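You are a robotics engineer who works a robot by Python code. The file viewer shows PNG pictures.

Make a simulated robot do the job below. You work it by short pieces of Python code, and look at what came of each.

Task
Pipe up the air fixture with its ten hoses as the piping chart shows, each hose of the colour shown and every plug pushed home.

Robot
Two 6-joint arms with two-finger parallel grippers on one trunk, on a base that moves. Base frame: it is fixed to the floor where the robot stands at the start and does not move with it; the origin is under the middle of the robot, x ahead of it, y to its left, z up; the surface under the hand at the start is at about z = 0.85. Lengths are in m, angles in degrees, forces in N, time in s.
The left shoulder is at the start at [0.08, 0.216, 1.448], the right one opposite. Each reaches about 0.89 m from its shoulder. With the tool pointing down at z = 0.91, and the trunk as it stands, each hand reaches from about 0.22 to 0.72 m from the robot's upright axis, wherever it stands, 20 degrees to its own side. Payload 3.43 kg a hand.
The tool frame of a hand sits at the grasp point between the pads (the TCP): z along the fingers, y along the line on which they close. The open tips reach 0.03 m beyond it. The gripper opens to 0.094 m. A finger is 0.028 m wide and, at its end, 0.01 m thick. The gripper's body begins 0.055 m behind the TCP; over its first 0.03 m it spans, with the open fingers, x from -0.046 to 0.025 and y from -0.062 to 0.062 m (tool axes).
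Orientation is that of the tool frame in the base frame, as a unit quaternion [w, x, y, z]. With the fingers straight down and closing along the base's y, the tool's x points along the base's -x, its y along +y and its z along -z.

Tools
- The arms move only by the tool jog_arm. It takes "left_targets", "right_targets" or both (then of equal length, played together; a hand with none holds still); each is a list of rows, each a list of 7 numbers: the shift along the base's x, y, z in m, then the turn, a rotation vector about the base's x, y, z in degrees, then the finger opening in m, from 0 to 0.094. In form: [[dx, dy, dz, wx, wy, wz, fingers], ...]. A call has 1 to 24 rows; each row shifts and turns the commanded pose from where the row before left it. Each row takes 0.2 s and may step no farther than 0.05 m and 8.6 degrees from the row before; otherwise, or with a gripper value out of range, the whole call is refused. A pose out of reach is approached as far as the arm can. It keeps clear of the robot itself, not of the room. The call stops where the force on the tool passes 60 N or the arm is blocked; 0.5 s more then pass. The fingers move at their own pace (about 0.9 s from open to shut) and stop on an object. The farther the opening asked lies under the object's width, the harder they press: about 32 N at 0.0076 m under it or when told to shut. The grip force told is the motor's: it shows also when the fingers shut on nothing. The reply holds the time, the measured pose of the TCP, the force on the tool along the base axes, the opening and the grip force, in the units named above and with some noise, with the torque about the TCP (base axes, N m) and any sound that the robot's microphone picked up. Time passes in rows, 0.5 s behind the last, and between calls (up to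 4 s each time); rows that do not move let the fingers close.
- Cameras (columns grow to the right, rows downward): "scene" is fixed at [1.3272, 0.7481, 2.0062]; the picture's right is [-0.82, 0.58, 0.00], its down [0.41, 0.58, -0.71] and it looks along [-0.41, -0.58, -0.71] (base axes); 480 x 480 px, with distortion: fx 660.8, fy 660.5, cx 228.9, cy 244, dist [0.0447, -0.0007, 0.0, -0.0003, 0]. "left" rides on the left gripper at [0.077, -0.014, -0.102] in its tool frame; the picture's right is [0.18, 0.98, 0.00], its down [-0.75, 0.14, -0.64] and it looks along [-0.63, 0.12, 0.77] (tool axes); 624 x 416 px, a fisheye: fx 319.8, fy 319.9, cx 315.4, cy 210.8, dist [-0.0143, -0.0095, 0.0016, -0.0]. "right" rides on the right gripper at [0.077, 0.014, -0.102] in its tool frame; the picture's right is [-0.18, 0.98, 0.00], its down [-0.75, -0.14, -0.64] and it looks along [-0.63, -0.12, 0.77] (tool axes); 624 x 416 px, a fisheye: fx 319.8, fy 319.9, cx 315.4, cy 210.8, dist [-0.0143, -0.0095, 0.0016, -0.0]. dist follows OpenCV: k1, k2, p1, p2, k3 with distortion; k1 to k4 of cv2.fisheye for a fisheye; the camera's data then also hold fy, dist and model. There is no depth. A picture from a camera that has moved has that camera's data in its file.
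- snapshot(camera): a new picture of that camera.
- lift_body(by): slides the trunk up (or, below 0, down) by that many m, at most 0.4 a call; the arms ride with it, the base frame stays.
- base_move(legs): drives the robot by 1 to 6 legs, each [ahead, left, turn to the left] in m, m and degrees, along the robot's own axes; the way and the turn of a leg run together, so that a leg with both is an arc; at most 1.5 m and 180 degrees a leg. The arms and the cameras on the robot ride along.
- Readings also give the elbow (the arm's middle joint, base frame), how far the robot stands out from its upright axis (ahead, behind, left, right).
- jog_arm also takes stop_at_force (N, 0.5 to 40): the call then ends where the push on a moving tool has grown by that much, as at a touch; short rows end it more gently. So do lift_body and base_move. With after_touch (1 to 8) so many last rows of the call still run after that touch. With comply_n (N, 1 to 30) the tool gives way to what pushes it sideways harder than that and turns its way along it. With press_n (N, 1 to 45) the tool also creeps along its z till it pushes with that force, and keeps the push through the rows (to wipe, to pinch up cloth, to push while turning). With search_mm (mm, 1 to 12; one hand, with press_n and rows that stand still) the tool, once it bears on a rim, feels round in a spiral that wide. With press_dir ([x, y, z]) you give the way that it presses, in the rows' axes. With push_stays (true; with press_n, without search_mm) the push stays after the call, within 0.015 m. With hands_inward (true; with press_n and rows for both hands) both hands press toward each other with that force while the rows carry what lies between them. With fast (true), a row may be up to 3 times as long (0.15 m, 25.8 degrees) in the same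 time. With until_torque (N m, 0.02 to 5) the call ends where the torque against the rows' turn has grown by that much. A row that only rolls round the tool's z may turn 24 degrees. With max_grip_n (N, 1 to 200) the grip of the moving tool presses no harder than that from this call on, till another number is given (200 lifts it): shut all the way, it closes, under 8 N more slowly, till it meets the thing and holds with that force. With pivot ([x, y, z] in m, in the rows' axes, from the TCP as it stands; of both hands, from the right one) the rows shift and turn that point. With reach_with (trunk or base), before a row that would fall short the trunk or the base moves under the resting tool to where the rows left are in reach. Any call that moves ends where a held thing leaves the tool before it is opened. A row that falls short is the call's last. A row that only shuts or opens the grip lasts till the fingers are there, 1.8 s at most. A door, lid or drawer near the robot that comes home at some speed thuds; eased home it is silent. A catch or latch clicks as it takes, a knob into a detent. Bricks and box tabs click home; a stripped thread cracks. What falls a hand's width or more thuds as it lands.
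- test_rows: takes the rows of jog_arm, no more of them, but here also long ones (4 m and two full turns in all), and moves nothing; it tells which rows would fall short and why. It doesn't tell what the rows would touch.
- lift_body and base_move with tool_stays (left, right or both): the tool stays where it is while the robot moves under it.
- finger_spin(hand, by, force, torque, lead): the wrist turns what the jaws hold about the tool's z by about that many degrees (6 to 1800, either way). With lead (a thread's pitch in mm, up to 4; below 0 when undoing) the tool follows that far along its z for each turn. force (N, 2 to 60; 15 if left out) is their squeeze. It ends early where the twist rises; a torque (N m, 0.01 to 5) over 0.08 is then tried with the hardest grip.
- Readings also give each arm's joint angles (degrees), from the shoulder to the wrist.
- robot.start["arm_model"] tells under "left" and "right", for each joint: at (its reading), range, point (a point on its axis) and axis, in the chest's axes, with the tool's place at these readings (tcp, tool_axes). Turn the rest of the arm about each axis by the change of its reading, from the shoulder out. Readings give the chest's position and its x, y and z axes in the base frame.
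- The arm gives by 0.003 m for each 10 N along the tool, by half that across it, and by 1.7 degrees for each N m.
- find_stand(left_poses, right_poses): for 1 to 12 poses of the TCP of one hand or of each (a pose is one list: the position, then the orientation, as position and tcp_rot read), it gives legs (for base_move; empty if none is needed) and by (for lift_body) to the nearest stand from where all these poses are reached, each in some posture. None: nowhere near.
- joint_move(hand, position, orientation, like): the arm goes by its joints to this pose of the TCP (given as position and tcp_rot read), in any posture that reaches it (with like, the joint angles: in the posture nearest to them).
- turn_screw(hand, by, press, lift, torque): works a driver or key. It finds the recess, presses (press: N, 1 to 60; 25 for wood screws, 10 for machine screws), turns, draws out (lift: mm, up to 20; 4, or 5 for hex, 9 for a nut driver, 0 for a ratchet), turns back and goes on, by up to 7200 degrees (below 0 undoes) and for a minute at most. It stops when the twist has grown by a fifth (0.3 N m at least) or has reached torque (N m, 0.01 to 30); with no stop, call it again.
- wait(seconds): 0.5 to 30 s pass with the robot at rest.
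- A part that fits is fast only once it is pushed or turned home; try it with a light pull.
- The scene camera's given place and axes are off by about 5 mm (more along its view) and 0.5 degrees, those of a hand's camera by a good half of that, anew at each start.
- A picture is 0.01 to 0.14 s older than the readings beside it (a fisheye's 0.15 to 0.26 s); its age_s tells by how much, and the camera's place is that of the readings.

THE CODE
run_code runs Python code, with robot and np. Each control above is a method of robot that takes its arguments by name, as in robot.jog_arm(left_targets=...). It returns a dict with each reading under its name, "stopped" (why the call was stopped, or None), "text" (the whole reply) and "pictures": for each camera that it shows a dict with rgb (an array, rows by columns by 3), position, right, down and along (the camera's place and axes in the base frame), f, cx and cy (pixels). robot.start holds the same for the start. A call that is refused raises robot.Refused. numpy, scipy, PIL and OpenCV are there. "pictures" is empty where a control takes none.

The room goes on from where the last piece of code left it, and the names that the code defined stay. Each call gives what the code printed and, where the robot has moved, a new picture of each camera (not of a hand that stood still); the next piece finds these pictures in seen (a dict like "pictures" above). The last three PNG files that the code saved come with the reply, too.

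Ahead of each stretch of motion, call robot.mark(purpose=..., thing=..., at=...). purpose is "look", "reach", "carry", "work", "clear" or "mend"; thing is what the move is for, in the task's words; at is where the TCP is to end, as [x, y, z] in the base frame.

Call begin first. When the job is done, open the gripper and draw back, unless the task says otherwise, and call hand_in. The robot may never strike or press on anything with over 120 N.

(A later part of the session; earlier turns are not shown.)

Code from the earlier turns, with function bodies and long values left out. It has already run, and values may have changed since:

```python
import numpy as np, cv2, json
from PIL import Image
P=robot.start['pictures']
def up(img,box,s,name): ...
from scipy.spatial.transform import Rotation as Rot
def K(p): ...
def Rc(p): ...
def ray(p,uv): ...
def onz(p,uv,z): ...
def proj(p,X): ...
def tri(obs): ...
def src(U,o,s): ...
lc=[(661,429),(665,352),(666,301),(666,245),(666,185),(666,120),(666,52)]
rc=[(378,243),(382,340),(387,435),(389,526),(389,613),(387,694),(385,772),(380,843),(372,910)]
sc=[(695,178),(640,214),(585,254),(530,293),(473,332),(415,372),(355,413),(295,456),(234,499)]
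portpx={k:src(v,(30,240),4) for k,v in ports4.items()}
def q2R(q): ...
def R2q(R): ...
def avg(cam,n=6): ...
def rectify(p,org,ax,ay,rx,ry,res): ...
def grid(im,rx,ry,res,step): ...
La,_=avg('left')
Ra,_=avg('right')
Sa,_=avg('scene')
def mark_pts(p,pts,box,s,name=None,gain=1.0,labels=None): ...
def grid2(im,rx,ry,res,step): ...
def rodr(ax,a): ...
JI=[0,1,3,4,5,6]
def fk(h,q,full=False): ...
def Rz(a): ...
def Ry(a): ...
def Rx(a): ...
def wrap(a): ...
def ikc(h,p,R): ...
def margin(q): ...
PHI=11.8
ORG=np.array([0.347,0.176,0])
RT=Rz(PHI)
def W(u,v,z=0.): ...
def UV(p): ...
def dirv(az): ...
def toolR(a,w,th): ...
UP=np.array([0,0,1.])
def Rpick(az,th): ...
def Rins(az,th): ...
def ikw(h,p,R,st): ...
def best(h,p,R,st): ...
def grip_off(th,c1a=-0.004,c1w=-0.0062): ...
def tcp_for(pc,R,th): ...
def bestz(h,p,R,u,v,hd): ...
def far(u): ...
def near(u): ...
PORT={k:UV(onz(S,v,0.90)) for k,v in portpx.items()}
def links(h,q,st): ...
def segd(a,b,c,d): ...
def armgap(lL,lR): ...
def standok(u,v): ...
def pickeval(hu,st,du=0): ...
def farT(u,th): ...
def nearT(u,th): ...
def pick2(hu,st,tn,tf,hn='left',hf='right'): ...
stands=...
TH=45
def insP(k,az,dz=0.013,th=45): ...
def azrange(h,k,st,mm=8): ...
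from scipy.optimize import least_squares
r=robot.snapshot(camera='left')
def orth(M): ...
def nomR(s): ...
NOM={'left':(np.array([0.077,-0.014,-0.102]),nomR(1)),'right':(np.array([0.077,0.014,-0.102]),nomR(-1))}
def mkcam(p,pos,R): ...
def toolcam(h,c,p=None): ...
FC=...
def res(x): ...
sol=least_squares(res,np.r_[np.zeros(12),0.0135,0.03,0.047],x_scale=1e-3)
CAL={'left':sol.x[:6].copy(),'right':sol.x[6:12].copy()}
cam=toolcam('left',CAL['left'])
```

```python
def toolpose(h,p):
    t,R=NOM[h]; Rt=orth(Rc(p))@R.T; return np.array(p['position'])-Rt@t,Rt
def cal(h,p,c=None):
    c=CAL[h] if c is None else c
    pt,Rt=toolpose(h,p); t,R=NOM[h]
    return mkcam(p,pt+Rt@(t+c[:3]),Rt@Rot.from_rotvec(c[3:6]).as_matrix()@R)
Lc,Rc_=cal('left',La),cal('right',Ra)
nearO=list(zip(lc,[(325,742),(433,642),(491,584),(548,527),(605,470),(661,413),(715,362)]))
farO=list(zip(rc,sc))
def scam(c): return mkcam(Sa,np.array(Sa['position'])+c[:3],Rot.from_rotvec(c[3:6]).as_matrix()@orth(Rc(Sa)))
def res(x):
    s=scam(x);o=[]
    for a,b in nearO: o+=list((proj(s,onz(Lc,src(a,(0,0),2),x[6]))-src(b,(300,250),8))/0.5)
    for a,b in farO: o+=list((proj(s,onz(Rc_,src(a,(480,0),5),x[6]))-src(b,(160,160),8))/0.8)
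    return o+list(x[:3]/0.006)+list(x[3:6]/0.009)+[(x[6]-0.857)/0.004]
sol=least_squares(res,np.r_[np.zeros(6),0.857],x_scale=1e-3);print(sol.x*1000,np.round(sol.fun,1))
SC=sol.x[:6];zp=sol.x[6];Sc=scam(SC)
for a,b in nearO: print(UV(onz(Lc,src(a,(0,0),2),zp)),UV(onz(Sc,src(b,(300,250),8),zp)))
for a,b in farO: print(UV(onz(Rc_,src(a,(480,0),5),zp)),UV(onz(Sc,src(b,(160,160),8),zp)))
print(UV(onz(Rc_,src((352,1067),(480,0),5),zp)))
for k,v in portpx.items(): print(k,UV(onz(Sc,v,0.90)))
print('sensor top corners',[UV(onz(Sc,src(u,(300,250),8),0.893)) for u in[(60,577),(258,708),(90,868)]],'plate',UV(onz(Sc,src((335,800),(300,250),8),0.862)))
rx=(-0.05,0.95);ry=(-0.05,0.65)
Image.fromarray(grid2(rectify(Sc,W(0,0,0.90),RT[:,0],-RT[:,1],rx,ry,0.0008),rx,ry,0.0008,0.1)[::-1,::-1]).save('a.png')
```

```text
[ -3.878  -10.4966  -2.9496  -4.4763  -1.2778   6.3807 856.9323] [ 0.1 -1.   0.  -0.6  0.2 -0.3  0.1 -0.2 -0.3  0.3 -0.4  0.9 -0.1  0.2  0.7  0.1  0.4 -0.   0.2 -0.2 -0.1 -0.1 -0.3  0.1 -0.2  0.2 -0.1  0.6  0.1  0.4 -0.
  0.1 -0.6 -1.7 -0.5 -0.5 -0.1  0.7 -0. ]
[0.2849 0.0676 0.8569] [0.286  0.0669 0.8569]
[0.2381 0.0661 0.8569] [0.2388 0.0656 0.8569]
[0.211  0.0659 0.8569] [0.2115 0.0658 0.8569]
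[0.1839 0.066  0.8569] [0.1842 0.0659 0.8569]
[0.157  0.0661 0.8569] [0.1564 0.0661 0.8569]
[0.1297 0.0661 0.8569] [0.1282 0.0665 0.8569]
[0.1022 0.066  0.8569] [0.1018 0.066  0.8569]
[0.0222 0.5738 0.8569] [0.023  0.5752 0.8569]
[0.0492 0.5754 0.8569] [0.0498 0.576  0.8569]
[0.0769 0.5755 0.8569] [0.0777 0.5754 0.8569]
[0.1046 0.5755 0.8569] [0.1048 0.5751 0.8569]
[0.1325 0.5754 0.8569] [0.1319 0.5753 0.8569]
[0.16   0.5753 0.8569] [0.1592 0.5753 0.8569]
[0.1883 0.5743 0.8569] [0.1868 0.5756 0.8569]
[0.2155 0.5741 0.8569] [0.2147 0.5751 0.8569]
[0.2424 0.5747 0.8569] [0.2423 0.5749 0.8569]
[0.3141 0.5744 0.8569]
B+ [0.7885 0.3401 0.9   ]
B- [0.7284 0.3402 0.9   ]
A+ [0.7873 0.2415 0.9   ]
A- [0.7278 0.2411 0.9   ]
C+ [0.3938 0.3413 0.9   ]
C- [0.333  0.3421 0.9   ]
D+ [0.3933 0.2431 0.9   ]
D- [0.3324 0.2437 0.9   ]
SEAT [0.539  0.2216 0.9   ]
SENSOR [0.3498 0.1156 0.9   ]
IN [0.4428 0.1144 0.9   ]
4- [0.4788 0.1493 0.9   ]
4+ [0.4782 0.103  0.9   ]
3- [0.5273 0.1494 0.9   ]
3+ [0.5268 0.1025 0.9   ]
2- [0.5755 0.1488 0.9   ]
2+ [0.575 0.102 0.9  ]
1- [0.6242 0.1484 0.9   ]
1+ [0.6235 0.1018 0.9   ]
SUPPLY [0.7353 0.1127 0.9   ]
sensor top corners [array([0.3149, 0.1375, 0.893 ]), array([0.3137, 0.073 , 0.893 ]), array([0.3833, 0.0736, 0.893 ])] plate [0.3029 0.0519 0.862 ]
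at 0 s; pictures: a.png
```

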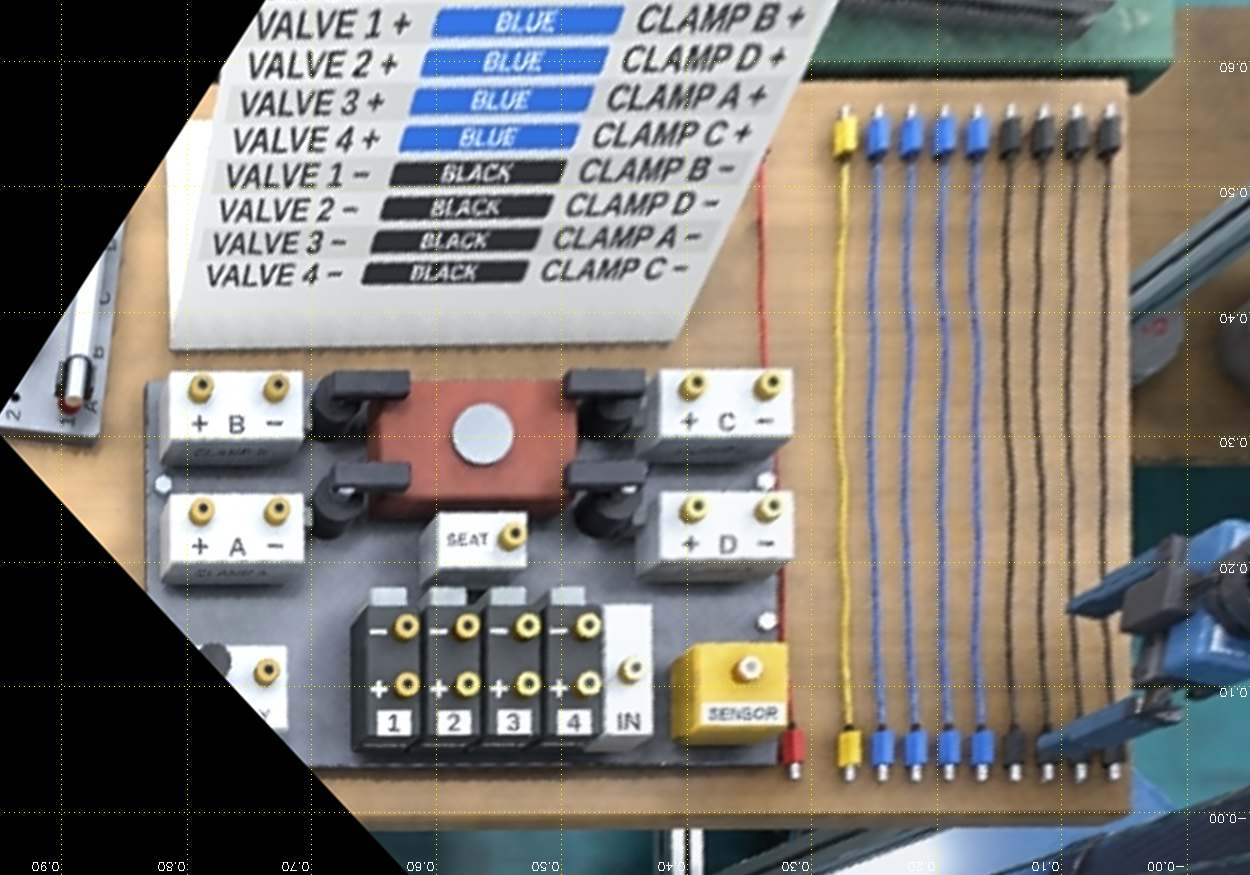

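```python
from scipy.interpolate import PchipInterpolator
from scipy.spatial.transform import Slerp
PORT={k:UV(onz(Sc,v,0.90)) for k,v in portpx.items()}
HOSE_U={'k4':0.0215,'k3':0.0487,'k2':0.076,'k1':0.1033,'b4':0.1306,'b3':0.158,'b2':0.1853,'b1':0.2125,'y':0.240}
ZP=0.857
HH=('left','right')
def pickpose(h,u,dz=0.,v=None):
    R=Rpick(180 if h=='left' else 0,TH); v=(0.066 if h=='left' else 0.575) if v is None else v
    return tcp_for(W(u,v,ZP+dz),R,TH),R
def plugpose(u,v,z,az,pitch=90):
    # plug centre at (u,v,z); tool pointing along azimuth az when the plug is upright (pitch 90); pitch 0 = lying, tip toward -az
    t=np.radians(pitch); d=dirv(az); a=-d*np.cos(t)-UP*np.sin(t); w=UP*np.cos(t)-d*np.sin(t)
    R=toolR(a,w,TH); return tcp_for(W(u,v,z),R,TH),R
def sample(wps,dmax=0.042,amax=7.8,nmin=1,ease=True):
    # wps: {hand:[(p,R,width),...]}, first entry = start
    n=len(next(iter(wps.values())));c=np.zeros(n-1)
    for h,w in wps.items():
        for i in range(n-1):
            c[i]=max(c[i],np.linalg.norm(w[i+1][0]-w[i][0])/dmax,np.degrees(Rot.from_matrix(w[i+1][1]@w[i][1].T).magnitude())/amax,0.05)
    s=np.r_[0,np.cumsum(c)];N=max(nmin,int(np.ceil(s[-1]+(1 if ease else 0))))
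    while True:
        wt=np.ones(N)
        if ease and N>=3: wt[0]=0.6;wt[-1]=0.4
        ts=np.clip(np.r_[0,np.cumsum(wt)]/wt.sum()*s[-1],0,s[-1]);out={};ok=True
        for h,w in wps.items():
            Pp=np.array([x[0] for x in w]); ps=PchipInterpolator(s,Pp)(ts) if n>2 else Pp[0]+(Pp[1]-Pp[0])*(ts/s[-1])[:,None]
            Rs=Slerp(s,Rot.from_matrix([x[1] for x in w]))(ts);ws=np.interp(ts,s,[x[2] for x in w])
            if np.linalg.norm(np.diff(ps,axis=0),axis=1).max()>0.049 or np.degrees((Rs[1:]*Rs[:-1].inv()).magnitude().max())>8.5: ok=False
            out[h]=(ps,Rs,ws)
        if ok: return out
        N+=1
def torows(tr):
    ps,Rs,ws=tr
    return [list(map(float,np.r_[ps[i+1]-ps[i],np.degrees((Rs[i+1]*Rs[i].inv()).as_rotvec()),np.clip(ws[i+1],0,0.094)])) for i in range(len(ps)-1)]
def check(tr,st,q0):
    Q={};worst=99
    for h,(ps,Rs,ws) in tr.items():
        q=np.array(q0[h],float);qs=[]
        for p,R in zip(ps,Rs.as_matrix()):
            s=ikw(h,p,R,st)
            if not s: return dict(m=-99,at=(h,len(qs)))
            q=min(s,key=lambda x:np.abs(x-q).sum());qs.append(q)
        Q[h]=np.array(qs)
    m={h:min(margin(q) for q in Q[h][1:]) for h in Q};jump=max(np.abs(np.diff(Q[h],axis=0)).max() for h in Q)
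    Ls={h:[links(h,q,st) for q in Q[h]] for h in Q}
    gap=min(armgap(a,b) for a,b in zip(Ls['left'],Ls['right'])) if len(Q)==2 else 9
    return dict(m=min(m.values()),mm=m,jump=jump,gap=gap,elb=min(l[1][2] for h in Q for l in Ls[h]),sing=min(np.abs(Q[h][:,4]).min() for h in Q),Q=Q,qe={h:Q[h][-1] for h in Q})
def brief(c): return {k:(np.round(v,2) if not isinstance(v,dict) else {a:np.round(b,0) for a,b in v.items()}) for k,v in c.items() if k not in('Q','at')} if c['m']>-99 else c
QN={'left':[-10,16,97,0,-100,60],'right':[-10,16,97,0,-100,60]}
def keym(poses,st):
    m=99;el=9
    for h,(p,R) in poses:
        s=ikw(h,p,R,st)
        if not s: return -99
        q=s[0] if abs(s[0][3])<abs(s[1][3]) or s[0][4]<-50 else s[1]
        m=min(m,margin(q)); 
        if m<-5: return m
    return m
def pickkeys(u): return [(h,pickpose(h,u,dz)) for h in HH for dz in(0,0.05)]
def inskeys(kl,al,kr,ar,top=0.1): return [(h,plugpose(PORT[k][0],PORT[k][1],PORT[k][2]+dz,a)) for h,k,a in(('left',kl,al),('right',kr,ar)) for dz in(0.013,top)]
out=[]
for u in(-0.28,-0.3,-0.33):
 for v in np.arange(0.1,0.31,0.025):
  for hd in range(70,111,5):
    a=max((keym(pickkeys(0.24),(u,v,hd,z)),z) for z in np.arange(1.25,1.5,0.025))
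    b=max((keym(inskeys('SENSOR',15,'SEAT',110),(u,v,hd,z)),z) for z in np.arange(1.2,1.5,0.025))
    c=max((keym(pickkeys(0.24)+inskeys('SENSOR',15,'SEAT',110),(u,v,hd,z)),z) for z in np.arange(1.2,1.5,0.025))
    out.append((round(min(a[0],b[0]),1),round(c[0],1),u,round(float(v),3),hd,round(float(a[1]),3),round(float(b[1]),3),round(float(c[1]),3)))
for o in sorted(out,reverse=True)[:6]: print(*o)
for o in sorted(out,key=lambda o:-o[1])[:6]: print(*o)
```

```text
14.9 10.3 -0.28 0.275 100 1.45 1.4 1.425
14.7 8.5 -0.28 0.3 100 1.45 1.4 1.4
14.3 4.8 -0.28 0.25 95 1.475 1.375 1.4
14.3 3.7 -0.3 0.25 95 1.45 1.35 1.375
14.2 10.3 -0.28 0.25 100 1.45 1.4 1.425
14.2 6.6 -0.3 0.3 100 1.45 1.35 1.375
13.4 13.4 -0.28 0.275 105 1.425 1.4 1.425
12.8 12.8 -0.28 0.25 105 1.425 1.4 1.425
11.8 11.8 -0.28 0.25 110 1.4 1.375 1.4
11.8 11.8 -0.3 0.25 105 1.4 1.375 1.4
14.2 10.3 -0.28 0.25 100 1.45 1.4 1.425
14.9 10.3 -0.28 0.275 100 1.45 1.4 1.425
at 0 s; pictures: none, as the robot has not moved
```

```python
def onu(p,uv,u):
    d=ray(p,uv);o=np.array(p['position']);n=RT[:,0]; return o+d*((u-(o-ORG)@n)/(d@n))
cb=UV(onz(Sc,src((982,638),(0,160),5),0.851));print('chart foot',cb,'top',UV(onu(Sc,src((712,60),(0,160),5),cb[0])))
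ST={'r':robot.start}
def stand(r=None):
    r=r or ST['r']; c=UV(r['chest position']);ax=np.array(r['chest axes'][0]); return (c[0],c[1],np.degrees(np.arctan2(ax[1],ax[0]))+90-PHI,c[2])
def leg(s0,s1):
    d=Rz(PHI-90+s0[2]).T@(W(s1[0],s1[1])-W(s0[0],s0[1]));t=np.radians(s1[2]-s0[2])
    V=np.eye(2) if abs(t)<1e-6 else np.array([[np.sin(t),-(1-np.cos(t))],[1-np.cos(t),np.sin(t)]])/t
    a=np.linalg.solve(V,d[:2]); return [float(a[0]),float(a[1]),float(s1[2]-s0[2])]
def pose(h,r=None):
    r=r or ST['r']; return np.array(r[h+'_position']),q2R(r[h+'_tcp_rot'])
def joints(h,r=None): r=r or ST['r']; return np.array(r[h+'_joint angles'])[JI]
def ride(p,R,s0,s1):
    M=Rz(s1[2]-s0[2]); return W(s1[0],s1[1],s1[3])+M@(p-W(s0[0],s0[1],s0[3])),M@R
def slerp(Ra,Rb,t): return Slerp([0,1],Rot.from_matrix([Ra,Rb]))(t).as_matrix()
s0=stand();s1=(-0.28,0.25,105,s0[3]);print(s0,leg(s0,s1))
pl,Rl=ride(*pose('left'),s0,s1);pr,Rr=ride(*pose('right'),s0,s1);print(UV(pl),UV(pr))
hl,hr=pickpose('left',0.24,0.055),pickpose('right',0.24,0.055)
def approach0(pl,Rl,pr,Rr):
    return {'left':[(pl,Rl,0.094),((pl+hl[0])/2+[0,0,0.02],slerp(Rl,hl[1],0.55),0.05),(hl[0],hl[1],0.022)],
     'right':[(pr,Rr,0.094),(W(0.235,0.66,1.06),slerp(Rr,hr[1],0.55),0.05),(hr[0],hr[1],0.022)]}
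tr=sample(approach0(pl,Rl,pr,Rr));print(len(tr['left'][0]))
for z in(1.447,1.42): print(brief(check(tr,s1[:3]+(z,),{h:joints(h) for h in HH})))
```

```text
chart foot [0.3825 0.4076 0.851 ] top [0.3825 0.5587 1.1102]
(np.float64(-0.3763069582732693), np.float64(0.10149149301847873), np.float64(78.2), np.float64(1.4472)) [0.09296800740912457, -0.15252631403209932, 26.799999999999997]
[ 0.1849 -0.0116  0.9993] [0.3651 0.7881 1.1002]
17
{'m': np.float64(-5.57), 'mm': {'left': np.float64(-3.0), 'right': np.float64(-6.0)}, 'jump': np.float64(9.95), 'gap': np.float64(0.19), 'elb': np.float64(1.09), 'sing': np.float64(96.14), 'qe': {'left': array([-37.,  33.,  48., -42., -99., -68.]), 'right': array([ 12.,   5.,  90., -45., -96., -91.])}}
{'m': np.float64(-9.42), 'mm': {'left': np.float64(-7.0), 'right': np.float64(-9.0)}, 'jump': np.float64(9.75), 'gap': np.float64(0.19), 'elb': np.float64(1.06), 'sing': np.float64(99.52), 'qe': {'left': array([ -37.,   32.,   55.,  -42., -104.,  -72.]), 'right': array([  12.,    5.,   95.,  -46., -100.,  -95.])}}
at 0 s; pictures: none, as the robot has not moved
```

```python
def fkw(h,q,st):
    p,R=fk(h,q);Rb=Rz(PHI-90+st[2]); return W(st[0],st[1],st[3])+Rb@p,Rb@R
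def iknear(h,p,R,st,q): 
    s=ikw(h,p,R,st); return min(s,key=lambda x:np.abs(x-q).sum())
def jpath(h,keys,st,q0,n=4):
    # keys [(p,R,w)...]; returns waypoints smooth in joint space
    qs=[];q=q0
    for p,R,w in keys: q=iknear(h,p,R,st,q);qs.append(np.r_[q,w])
    qs=np.array(qs);f=PchipInterpolator(np.arange(len(keys)),qs) if len(keys)>2 else (lambda t: qs[0]+(qs[1]-qs[0])*t)
    out=[]
    for t in np.linspace(0,len(keys)-1,n*(len(keys)-1)+1):
        x=f(t);out.append(fkw(h,x[:6],st)+(x[6],))
    out[0]=keys[0];out[-1]=keys[-1]
    return out
st=s1
wp={'left':jpath('left',[(pl,Rl,.094),hl+(0.022,)],st,joints('left'),6),'right':jpath('right',[(pr,Rr,.094),hr+(0.022,)],st,joints('right'),6)}
tr=sample(wp);print(len(tr['left'][0]),brief(check(tr,st,{h:joints(h) for h in HH})))
for a,b in zip(wp['left'],wp['right']): print(UV(a[0]),UV(b[0]),UV(b[0]-0.205*b[1][:,2]))
for z in(1.447,1.43,1.42,1.4): print(z,keym(pickkeys(0.24),s1[:3]+(z,)),keym(inskeys('SENSOR',15,'SEAT',110),s1[:3]+(z,)))
```

```text
17 {'m': np.float64(1.96), 'mm': {'left': np.float64(2.0), 'right': np.float64(9.0)}, 'jump': np.float64(5.85), 'gap': np.float64(0.19), 'elb': np.float64(1.09), 'sing': np.float64(96.11), 'qe': {'left': array([-37.,  33.,  48., -42., -99., -68.]), 'right': array([ 12.,   5.,  90., -45., -96., -91.])}}
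[ 0.1849 -0.0116  0.9993] [0.3651 0.7881 1.1002] [0.3651 0.7881 1.3052]
[ 0.1989 -0.0004  0.9791] [0.363  0.7391 1.0522] [0.376  0.7166 1.2556]
[0.2102 0.0124 0.9625] [0.3512 0.6926 1.0118] [0.3728 0.6453 1.2101]
[0.2195 0.0267 0.95  ] [0.3312 0.6502 0.9796] [0.3561 0.5769 1.1694]
[0.2274 0.0426 0.9416] [0.3046 0.6135 0.9563] [0.3271 0.5142 1.1343]
[0.2341 0.0606 0.9374] [0.2735 0.5831 0.9421] [0.2876 0.4595 1.105 ]
[0.24   0.0813 0.9369] [0.24   0.5597 0.9369] [0.24   0.4147 1.0819]
1.447 -4.324082025382797 3.680851537522109
1.43 12.695200923326773 14.406848915768308
1.42 12.020394968781673 18.65299472292645
1.4 9.017873686273262 22.7131960891669
at 0 s; pictures: none, as the robot has not moved
```

```python
LOG=[]
def keep(r,tag=''):
    ST['r']=r; LOG.append((tag,r)); 
    s='%s t=%.1f stopped=%s'%(tag,r['time_s'],r['stopped'])
    for h in HH: s+='\n  %s uvz=%s F=%s w=%.4f g=%.1f q=%s'%(h,UV(r[h+'_position']),r[h+'_contact_force'],r[h+'_width'],r[h+'_grasp_force'],np.round(joints(h,r)))
    s+='\n  stand=%s'%np.array(stand(r)); 
    for k in r:
        if k not in robot.start and k!='taken': s+='\n  %s: %s'%(k,r[k])
    print(s); return r
def fl(x): return [float(round(a,4)) for a in x]
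robot.mark(purpose='reach',thing='yellow hose',at=fl(pickpose('left',0.24)[0]))
r=keep(robot.base_move(legs=[leg(stand(),s1)]),'base');print(r['text'])
```

```text
base t=6.0 stopped=stopped in leg 1: the robot was blocked (the scanner: something stands in the base's way); the commanded pose is now the measured one
  left uvz=[ 0.1812 -0.0024  0.9998] F=[1.1, 0.2, -0.9] w=0.0939 g=0.0 q=[ -11.   16.   98.    0. -114.   11.]
  right uvz=[0.3204 0.8067 1.0993] F=[-0.4, -0.1, -0.3] w=0.0938 g=0.0 q=[  50.   51.   56.    0. -107.  -50.]
  stand=[ -0.2948   0.2342 101.935    1.4482]
  stops so far: 1
  stopped in leg 1: the robot was blocked (the scanner: something stands in the base's way); the commanded pose is now the measured one
time_s: 6.0
left_position: [0.5239, 0.2154, 0.9998]
left_tcp_rot: [0.001, -0.205, 0.979, 0.0]
left_contact_force: [1.1, 0.2, -0.9]
left_wrist_torque: [0.01, -0.02, 0.0]
left_width: 0.0939
left_grasp_force: 0.0
left_joint angles: [-10.8, 16.3, 0.0, 97.5, 0.0, -113.9, 10.8]
left_elbow: [0.2249, 0.1494, 1.1095]
right_position: [0.8256, -0.5481, 1.0993]
right_tcp_rot: [0.001, -0.205, 0.979, 0.0]
right_contact_force: [-0.4, -0.1, -0.3]
right_wrist_torque: [-0.02, 0.02, -0.01]
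right_width: 0.0938
right_grasp_force: 0.0
right_joint angles: [49.5, 51.1, 0.0, 55.5, 0.0, -106.7, -49.5]
right_elbow: [0.5423, -0.4102, 1.2474]
trunk travel left (down, up): [-0.779, 0.061]
robot x, y, heading: [0.1052, -0.1134, 23.5]
stands out: [0.561, 0.377, 0.377, 0.749]
chest position: [0.1063, -0.1135, 1.4482]
chest axes: [[0.9154, 0.4025, -0.0002], [-0.4025, 0.9154, 0.0002], [0.0003, -0.0001, 1.0]]
stops so far: 1
stopped in leg 1: the robot was blocked (the scanner: something stands in the base's way); the commanded pose is now the measured one
at 6 s; pictures: scene, right, left
```

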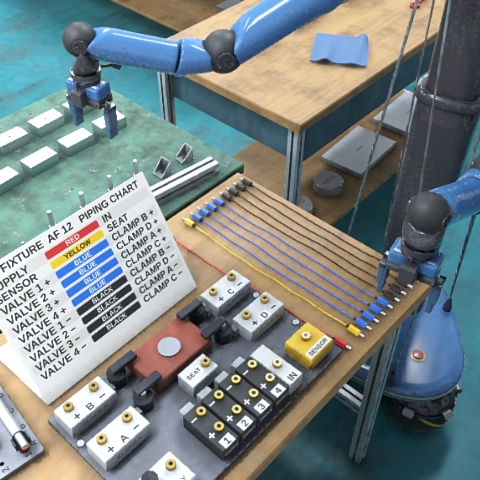

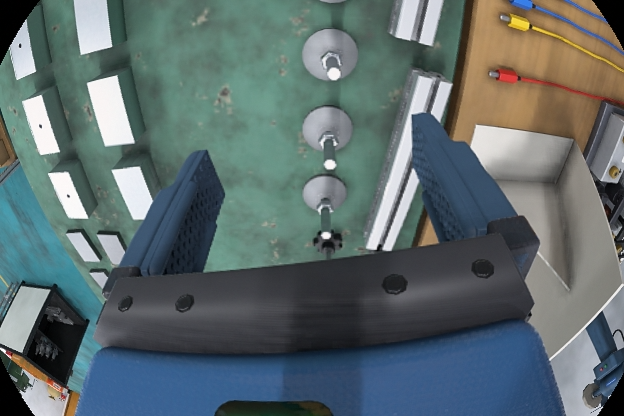

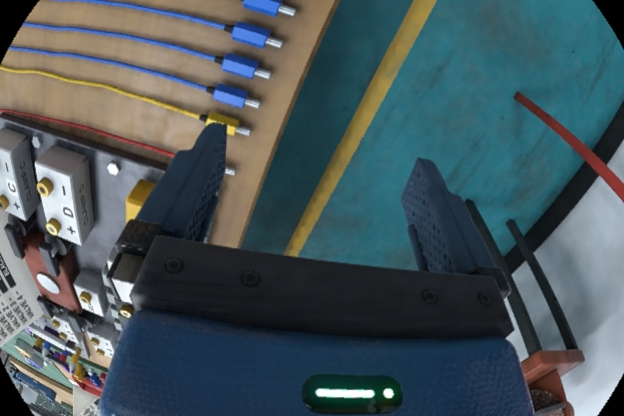

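```python
def sc_(p): return mkcam(p,Sc['position'],Rc(Sc))
S1=sc_(seen['scene']);L1p=seen['left'];R1p=seen['right']
st=stand();Rb=Rz(PHI-90+st[2]);o=W(st[0],st[1])
pts=[o+Rb@[x,y,0] for x in(0.1,0.2,0.3) for y in(0.1,0.2,0.3)]
mark_pts(S1,pts,(320,250,480,480),5,'a.png',gain=1.6,labels=['%.1f,%.1f'%(x,y) for x in(0.1,0.2,0.3) for y in(0.1,0.2,0.3)])
for z in(1.447,1.43,1.42,1.4,1.38): print(z,keym(pickkeys(0.24),st[:3]+(z,)),keym(inskeys('SENSOR',15,'SEAT',110),st[:3]+(z,)))
print(UV(onz(S1,(360,462),0)))
for h,p in(('left',L1p),('right',R1p)):
    pt,Rt=toolpose(h,p);p0,R0_=pose(h);print(pt-p0,np.degrees(Rot.from_matrix(Rt@R0_.T).as_rotvec()), fkw(h,joints(h),st)[0]-p0)
```

```text
1.447 -99 -0.692925397558458
1.43 5.111932002132985 12.491207005980563
1.42 12.153627697790206 17.053069575339677
1.4 9.074134359398599 23.835725783109794
1.38 6.210161707585627 21.48997526994644
[0.0407 0.05   0.    ]
[ 0.0017 -0.0021 -0.0008] [0.0884 0.1009 0.1103] [-0.0003 -0.0003  0.0005]
[-0.0002 -0.0006  0.0001] [0.0478 0.1455 0.018 ] [-0.0013 -0.      0.0008]
at 6 s; pictures: a.png
```

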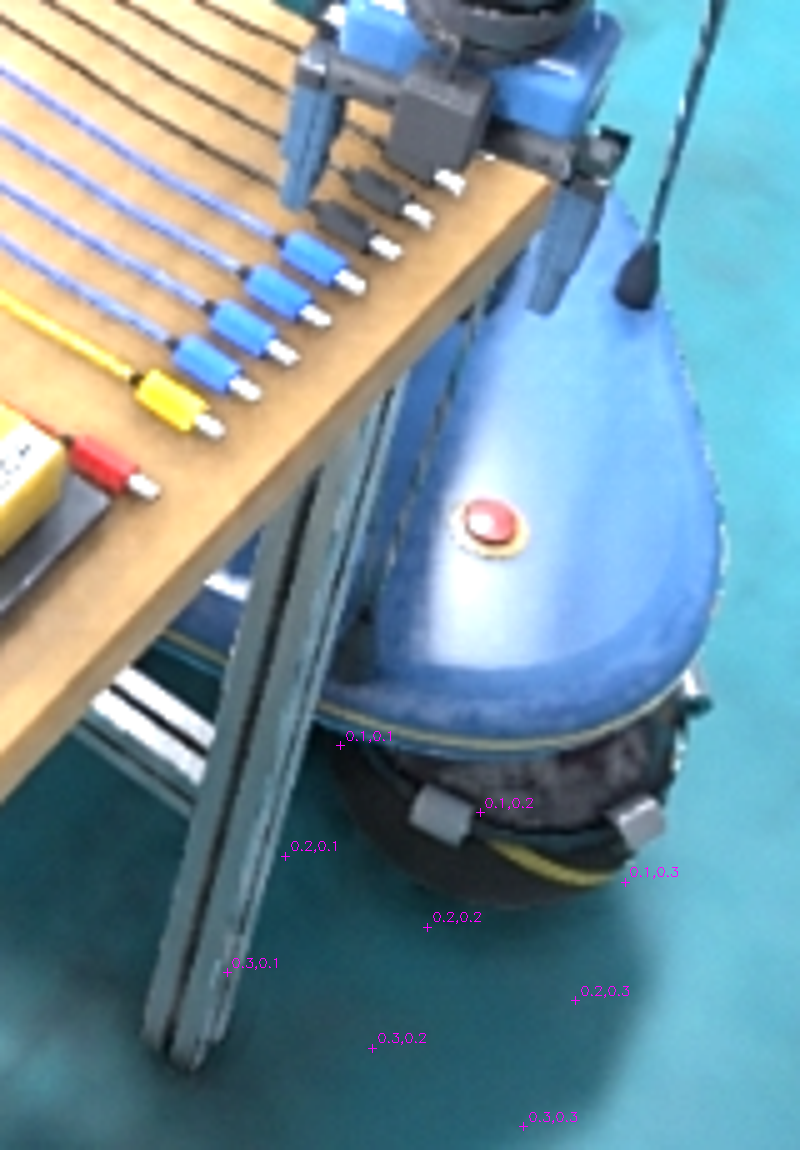

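```python
st=stand();stz=st[:3]+(1.412,);dz=np.array([0,0,stz[3]-st[3]])
def app0(st,dz):
    pl,Rl=pose('left');pr,Rr=pose('right');pl=pl+dz;pr=pr+dz
    hl,hr=pickpose('left',0.24,0.05),pickpose('right',0.24,0.05)
    return {'left':jpath('left',[(pl,Rl,.094),hl+(0.022,)],st,joints('left'),6),
      'right':jpath('right',[(pr,Rr,.094),(W(0.265,0.68,0.975),slerp(Rr,hr[1],0.55),.05),hr+(0.022,)],st,joints('right'),3)}
wp=app0(stz,dz);tr=sample(wp);print(len(tr['left'][0]),brief(check(tr,stz,{h:joints(h) for h in HH})))
for a,b in zip(wp['left'],wp['right']): print(UV(a[0]),UV(b[0]),UV(b[0]-0.205*b[1][:,2]))
wp0=app0(st,dz*0);tr0=sample(wp0)
rows={h:torows(tr0[h])+[[0,0,-0.025,0,0,0,0.022]]*2 for h in HH}
t=robot.test_rows(left_targets=rows['left'],right_targets=rows['right']);print(t['text'])
```

```text
17 {'m': np.float64(1.68), 'mm': {'left': np.float64(2.0), 'right': np.float64(9.0)}, 'jump': np.float64(5.77), 'gap': np.float64(0.19), 'elb': np.float64(1.06), 'sing': np.float64(98.17), 'qe': {'left': array([ -36.,   34.,   53.,  -42., -104.,  -71.]), 'right': array([ 10.,   9.,  91., -46., -98., -96.])}}
[ 0.1812 -0.0024  0.9636] [0.3204 0.8067 1.0631] [0.32   0.8067 1.2681]
[0.1946 0.007  0.9484] [0.3051 0.7665 1.0247] [0.3173 0.7336 1.2266]
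[0.206  0.018  0.9369] [0.2856 0.7233 0.9984] [0.3062 0.6613 1.1927]
[0.216  0.0306 0.9296] [0.265  0.6798 0.9751] [0.2933 0.5942 1.1592]
[0.2248 0.0451 0.9263] [0.2484 0.6387 0.9545] [0.2786 0.5312 1.1265]
[0.2328 0.0617 0.9272] [0.2398 0.5999 0.9412] [0.2597 0.4712 1.0996]
[0.24   0.0813 0.9319] [0.24   0.5597 0.9319] [0.24   0.4147 1.0769]
left hand would fall short: row 18 (row 18: the arm is stretched; short by 0.01 m and 0.0 degrees; the last pose is in reach with the trunk moved by -0.1 m; with reach_with the robot looks for a place from which the rows are in reach)
at 6 s; pictures: scene
```

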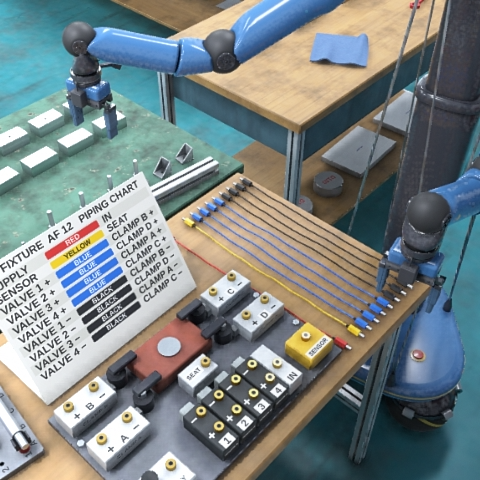

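```python
def play(tr,tag='',extra=None,**kw):
    rows={h:torows(tr[h]) for h in tr}
    if extra:
        for h in rows: rows[h]+=extra[h]
    n=len(next(iter(rows.values())));k=int(np.ceil(n/24));m=int(np.ceil(n/k))
    for i in range(0,n,m):
        r=keep(robot.jog_arm(**{h+'_targets':rows[h][i:i+m] for h in rows},**kw),tag)
        if r['stopped']: break
    return r
r=keep(robot.lift_body(by=-0.036),'lift')
st=stand();tr=sample(app0(st,np.zeros(3)));c=check(tr,st,{h:joints(h) for h in HH});print(brief(c))
assert c['m']>0
r=play(tr,'hover')
```

```text
lift t=7.1 stopped=None
  left uvz=[ 0.1822 -0.0011  0.9645] F=[0.2, 0.1, -0.4] w=0.0939 g=0.1 q=[ -11.   16.   97.    0. -114.   11.]
  right uvz=[0.32   0.807  1.0649] F=[-0.7, 0.6, 0.1] w=0.0938 g=0.1 q=[  50.   51.   56.    0. -106.  -50.]
  stand=[ -0.2946   0.234  101.935    1.4143]
  stops so far: 1
{'m': np.float64(1.97), 'mm': {'left': np.float64(2.0), 'right': np.float64(9.0)}, 'jump': np.float64(5.76), 'gap': np.float64(0.19), 'elb': np.float64(1.06), 'sing': np.float64(97.88), 'qe': {'left': array([ -36.,   34.,   52.,  -42., -104.,  -70.]), 'right': array([ 10.,   9.,  90., -46., -98., -95.])}}
hover t=11.4 stopped=None
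  left uvz=[0.2391 0.082  0.9314] F=[0.7, 1.0, -0.1] w=0.0219 g=0.1 q=[ -36.   34.   53.  -42. -104.  -70.]
  right uvz=[0.239  0.5596 0.9305] F=[0.2, 0.5, -0.5] w=0.0222 g=0.0 q=[ 10.   9.  90. -46. -98. -95.]
  stand=[ -0.2952   0.2339 101.935    1.4137]
  left joints allow a turn about the tool's z of: [100.0, -240.0]
  right joints allow a turn about the tool's z of: [260.0, -70.0]
  stops so far: 1
at 11 s; pictures: scene, right, left
```

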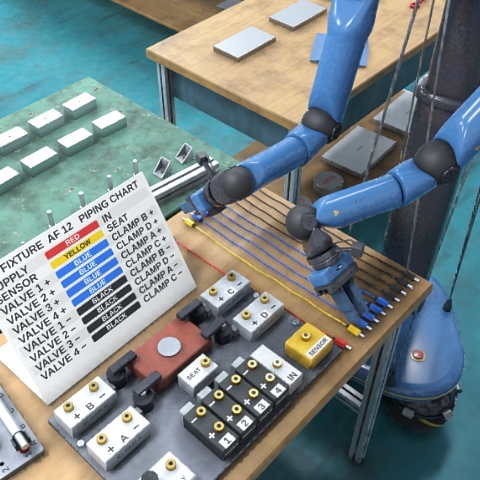

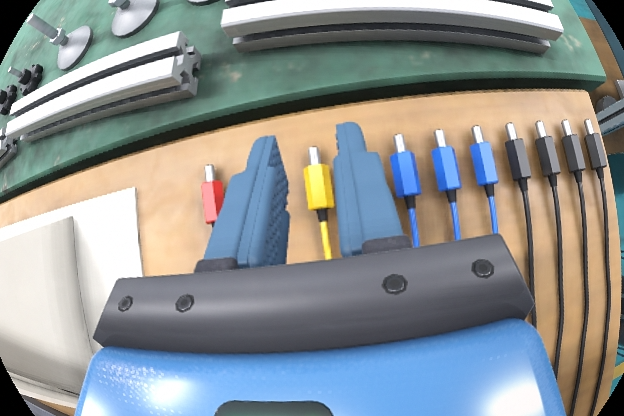

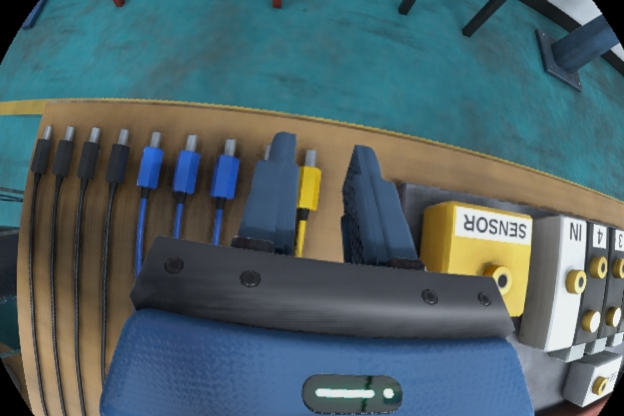

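```python
SHOTS={}
def shot(name):
    SHOTS[name]=dict(r=ST['r'],pics={k:v for k,v in seen.items()})
SHOTS['s0']=dict(r=robot.start,pics={'left':La,'right':Ra,'scene':Sa})
SHOTS['s1']=dict(r=LOG[0][1],pics={'left':L1p,'right':R1p})
shot('h1')
def fused(h,sh):
    r=sh['r'];p=sh['pics'][h];pt,Rt=toolpose(h,p);p0,R0_=pose(h,r)
    return (pt+p0)/2,Rt
def hcam(h,name,c=None):
    sh=SHOTS[name];c=CAL[h] if c is None else c;pt,Rt=fused(h,sh);t,R=NOM[h]
    return mkcam(sh['pics'][h],pt+Rt@(t+c[:3]),Rt@Rot.from_rotvec(c[3:6]).as_matrix()@R)
def gridmm(im,rx,ry,res,step):
    im=im.copy()
    for x in np.arange(np.ceil(rx[0]/step)*step,rx[1]-1e-6,step):
        c=int(round((x-rx[0])/res)); im[::5,min(c,im.shape[1]-1)]=(255,0,255); cv2.putText(im,'%.0f'%(x*1000),(c+2,12),0,0.4,(255,255,255),1)
    for y in np.arange(np.ceil(ry[0]/step)*step,ry[1]-1e-6,step):
        c=int(round((y-ry[0])/res)); im[min(c,im.shape[0]-1),::5]=(255,0,255); cv2.putText(im,'%.0f'%(y*1000),(2,c-2),0,0.4,(255,255,255),1)
    return im
def topview(cam,ru,rv,z,res=0.0002,step=0.01,gain=1.):
    im=rectify(cam,W(0,0,z),RT[:,0],-RT[:,1],ru,rv,res); im=np.clip(im*float(gain),0,255).astype(np.uint8)
    return gridmm(im,ru,rv,res,step)
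a=topview(hcam('left','h1'),(0.1,0.33),(0.03,0.11),ZP);b=topview(hcam('right','h1'),(0.1,0.33),(0.53,0.61),ZP)
Image.fromarray(np.vstack([a,b])).save('a.png')
for h in HH:
    pt,Rt=toolpose(h,seen[h]);p0,R0_=pose(h);print(pt-p0,np.degrees(Rot.from_matrix(Rt@R0_.T).as_rotvec()), fkw(h,joints(h),stand())[0]-p0, np.degrees(Rot.from_matrix(R0_@pickpose(h,0.24)[1].T).as_rotvec()))
Image.fromarray(np.hstack([mark_pts(hcam('left','h1'),[],(260,110,400,260),5),mark_pts(hcam('right','h1'),[],(240,110,380,260),5)])).save('b.png')
```

```text
[-0.0005  0.0021  0.0003] [-0.0852  0.0233  0.2019] [-0.0009  0.0014  0.0001] [ 0.2752 -0.2225  0.0492]
[-0.0001 -0.0006  0.0001] [ 0.0423  0.1226 -0.1335] [-0.0005  0.001  -0.    ] [-0.3995 -0.0291  0.315 ]
at 11 s; pictures: a.png, b.png
```

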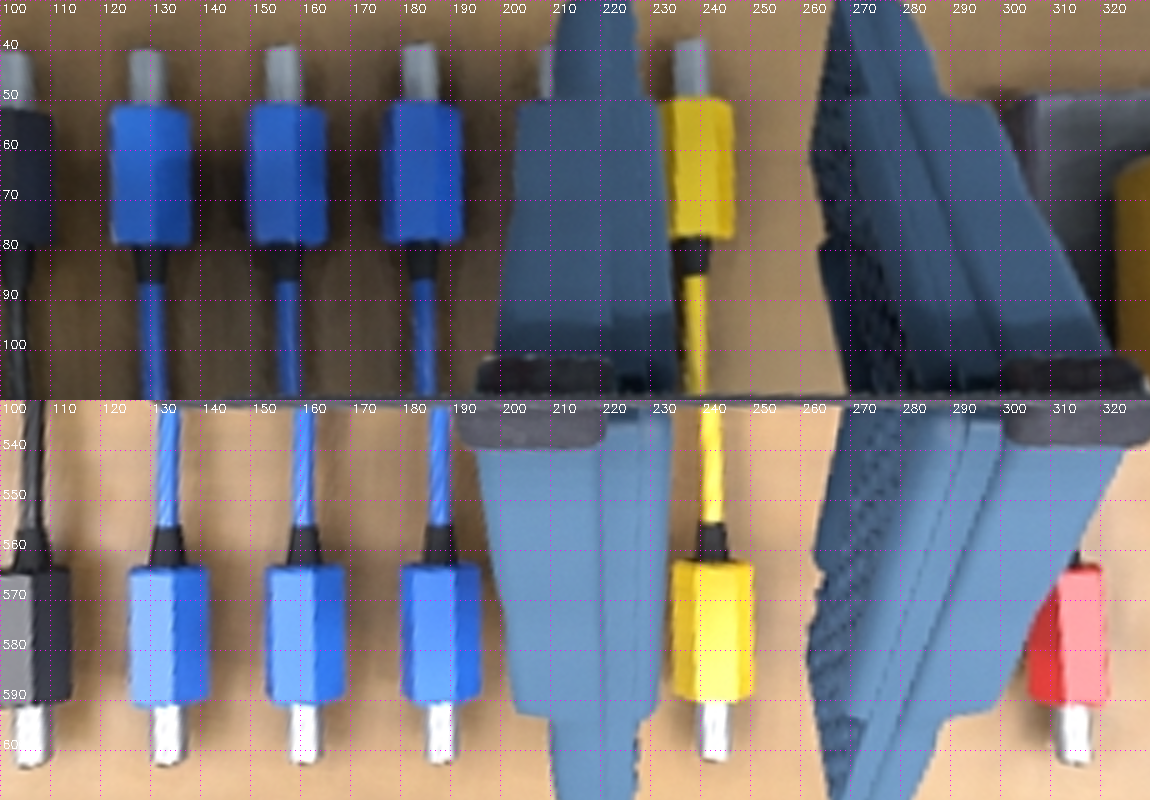

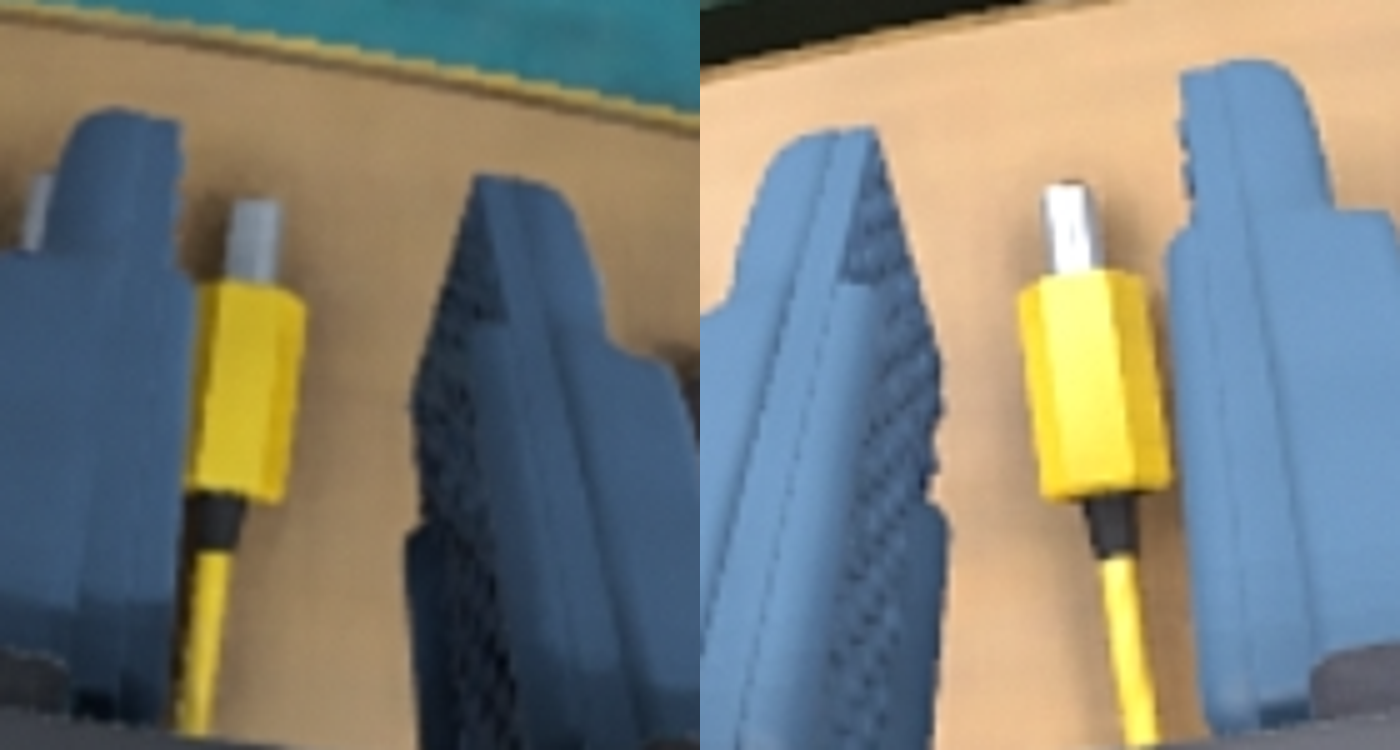

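```python
def hexpts(c,a):
    a=np.array(a);w=UP if abs(a[2])<0.9 else dirv(0);y=np.cross(a,w);y/=np.linalg.norm(y);w=np.cross(y,a)
    return np.array([c+a*s*0.013+0.008*(y*np.cos(t)+w*np.sin(t)) for s in(-1,1) for t in np.radians(np.arange(0,360,60))])
def silcen(cam,c,a):
    uv=proj(cam,hexpts(c,a));hull=cv2.convexHull((uv*64).astype(np.float32));m=cv2.moments(hull); return np.array([m['m10'],m['m01']])/m['m00']/64,m['m00']/4096
def colmask(im,col):
    hsv=cv2.cvtColor(im,cv2.COLOR_RGB2HSV).astype(int);H,S_,V=hsv[...,0],hsv[...,1],hsv[...,2]
    if col=='b': return (H>100)&(H<122)&(S_>100)&(V>80)
    if col=='y': return (H>20)&(H<35)&(S_>140)&(V>110)
    if col=='r': return ((H<6)|(H>172))&(S_>80)&(V>80)
def blob(cam,c,a,col,s=4):
    uv,area=silcen(cam,c,a);R=int(np.sqrt(area)*1.3+8);x0,y0=int(uv[0])-R,int(uv[1])-R
    im=cv2.warpAffine(cam['rgb'],np.array([[s,0,-x0*s+(s-1)/2],[0,s,-y0*s+(s-1)/2]],float),(2*R*s,2*R*s),flags=cv2.INTER_CUBIC)
    k=max(3,int(np.sqrt(area)*s*0.33))|1
    m=cv2.morphologyEx(colmask(im,col).astype(np.uint8),cv2.MORPH_OPEN,cv2.getStructuringElement(cv2.MORPH_ELLIPSE,(k,k)))
    n,lab,stt,cen=cv2.connectedComponentsWithStats(m)
    if n<2: return None
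    cs=src(cen[1:],(x0,y0),s);i=np.argmin(np.linalg.norm(cs-uv,axis=1))
    return cs[i],stt[i+1,4]/s/s/area,cs[i]-uv
OBS=[]
for nm,h,ends,ks in[('s0','left','n',['y','b1','b2','b3','b4']),('s1','left','n',['b1','b2','b3']),('h1','left','n',['b2','b3','b4']),('s0','right','f',['y','b1','b2','b3','b4']),('s1','right','f',['y']),('h1','right','f',['y','b2','b3','b4'])]:
    cam=hcam(h,nm)
    for k in ks:
        c=W(HOSE_U[k],0.066 if ends=='n' else 0.575,ZP);b=blob(cam,c,dirv(0),k[0]);print(nm,h,k,b)
        OBS.append((nm,h,k+ends,b[0]))
Image.fromarray(np.vstack([mark_pts(hcam('left','s1'),[W(*PORT[k]) for k in PORT],(0,100,160,380),4,gain=1.1,labels=list(PORT))])).save('a.png')
mark_pts(hcam('left','h1'),[W(*PORT[k]) for k in PORT],(440,220,624,416),5,'b.png',labels=list(PORT))
```

```text
s0 left y (array([333.8121, 177.9872]), np.float64(0.5955655490203646), array([1.1242, 0.8401]))
s0 left b1 (array([332.6724, 150.0924]), np.float64(1.0184325299774806), array([-0.3028, -1.115 ]))
s0 left b2 (array([332.5778, 121.9575]), np.float64(1.0204928733204806), array([-0.6029, -1.2118]))
s0 left b3 (array([332.5541,  91.8772]), np.float64(0.9997476430778257), array([-0.7426, -0.891 ]))
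s0 left b4 (array([332.5399,  60.7323]), np.float64(0.8587355101476984), array([-0.7533,  0.442 ]))
s1 left b1 (array([229.5636,  95.2325]), np.float64(0.9572180653787208), array([ 1.4726, -0.8095]))
s1 left b2 (array([238.8239,  65.4644]), np.float64(0.9729100866712653), array([ 1.3972, -0.8381]))
s1 left b3 (array([249.5701,  34.2796]), np.float64(0.9780139335747255), array([ 1.3719, -0.6491]))
h1 left b2 (array([224.9555, 176.5964]), np.float64(0.9851416433925922), array([-0.8459, -1.8754]))
h1 left b3 (array([186.0167, 171.1601]), np.float64(0.9755103910242919), array([-0.7297, -1.7491]))
h1 left b4 (array([149.8949, 166.7078]), np.float64(0.9842844503649009), array([-0.5789, -1.2296]))
s0 right y (array([554.5836, 181.8292]), np.float64(0.7910186199675477), array([0.6523, 1.2899]))
s0 right b1 (array([555.6675, 168.1772]), np.float64(0.8179587319378175), array([0.4327, 1.271 ]))
s0 right b2 (array([556.6666, 153.9233]), np.float64(0.8328996546825186), array([0.3637, 1.3652]))
s0 right b3 (array([557.1057, 138.5699]), np.float64(0.8840844754898466), array([0.0091, 1.2993]))
s0 right b4 (array([557.5486, 122.2956]), np.float64(0.8771934678370016), array([0.0006, 1.2719]))
s1 right y (array([518.7995,  22.5446]), np.float64(0.8958669819238079), array([0.7889, 3.3389]))
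h1 right y (array([321.0909, 197.9983]), np.float64(0.4248608991777769), array([-1.2173, 10.9317]))
h1 right b2 (array([404.867 , 173.9563]), np.float64(0.9573415253272107), array([-4.6755, -1.1008]))
h1 right b3 (array([445.7433, 168.4534]), np.float64(0.9637576483990237), array([-4.686 , -1.3943]))
h1 right b4 (array([482.782 , 163.6853]), np.float64(0.8989970565521767), array([-5.2251, -1.6301]))
at 11 s; pictures: a.png, b.png
```

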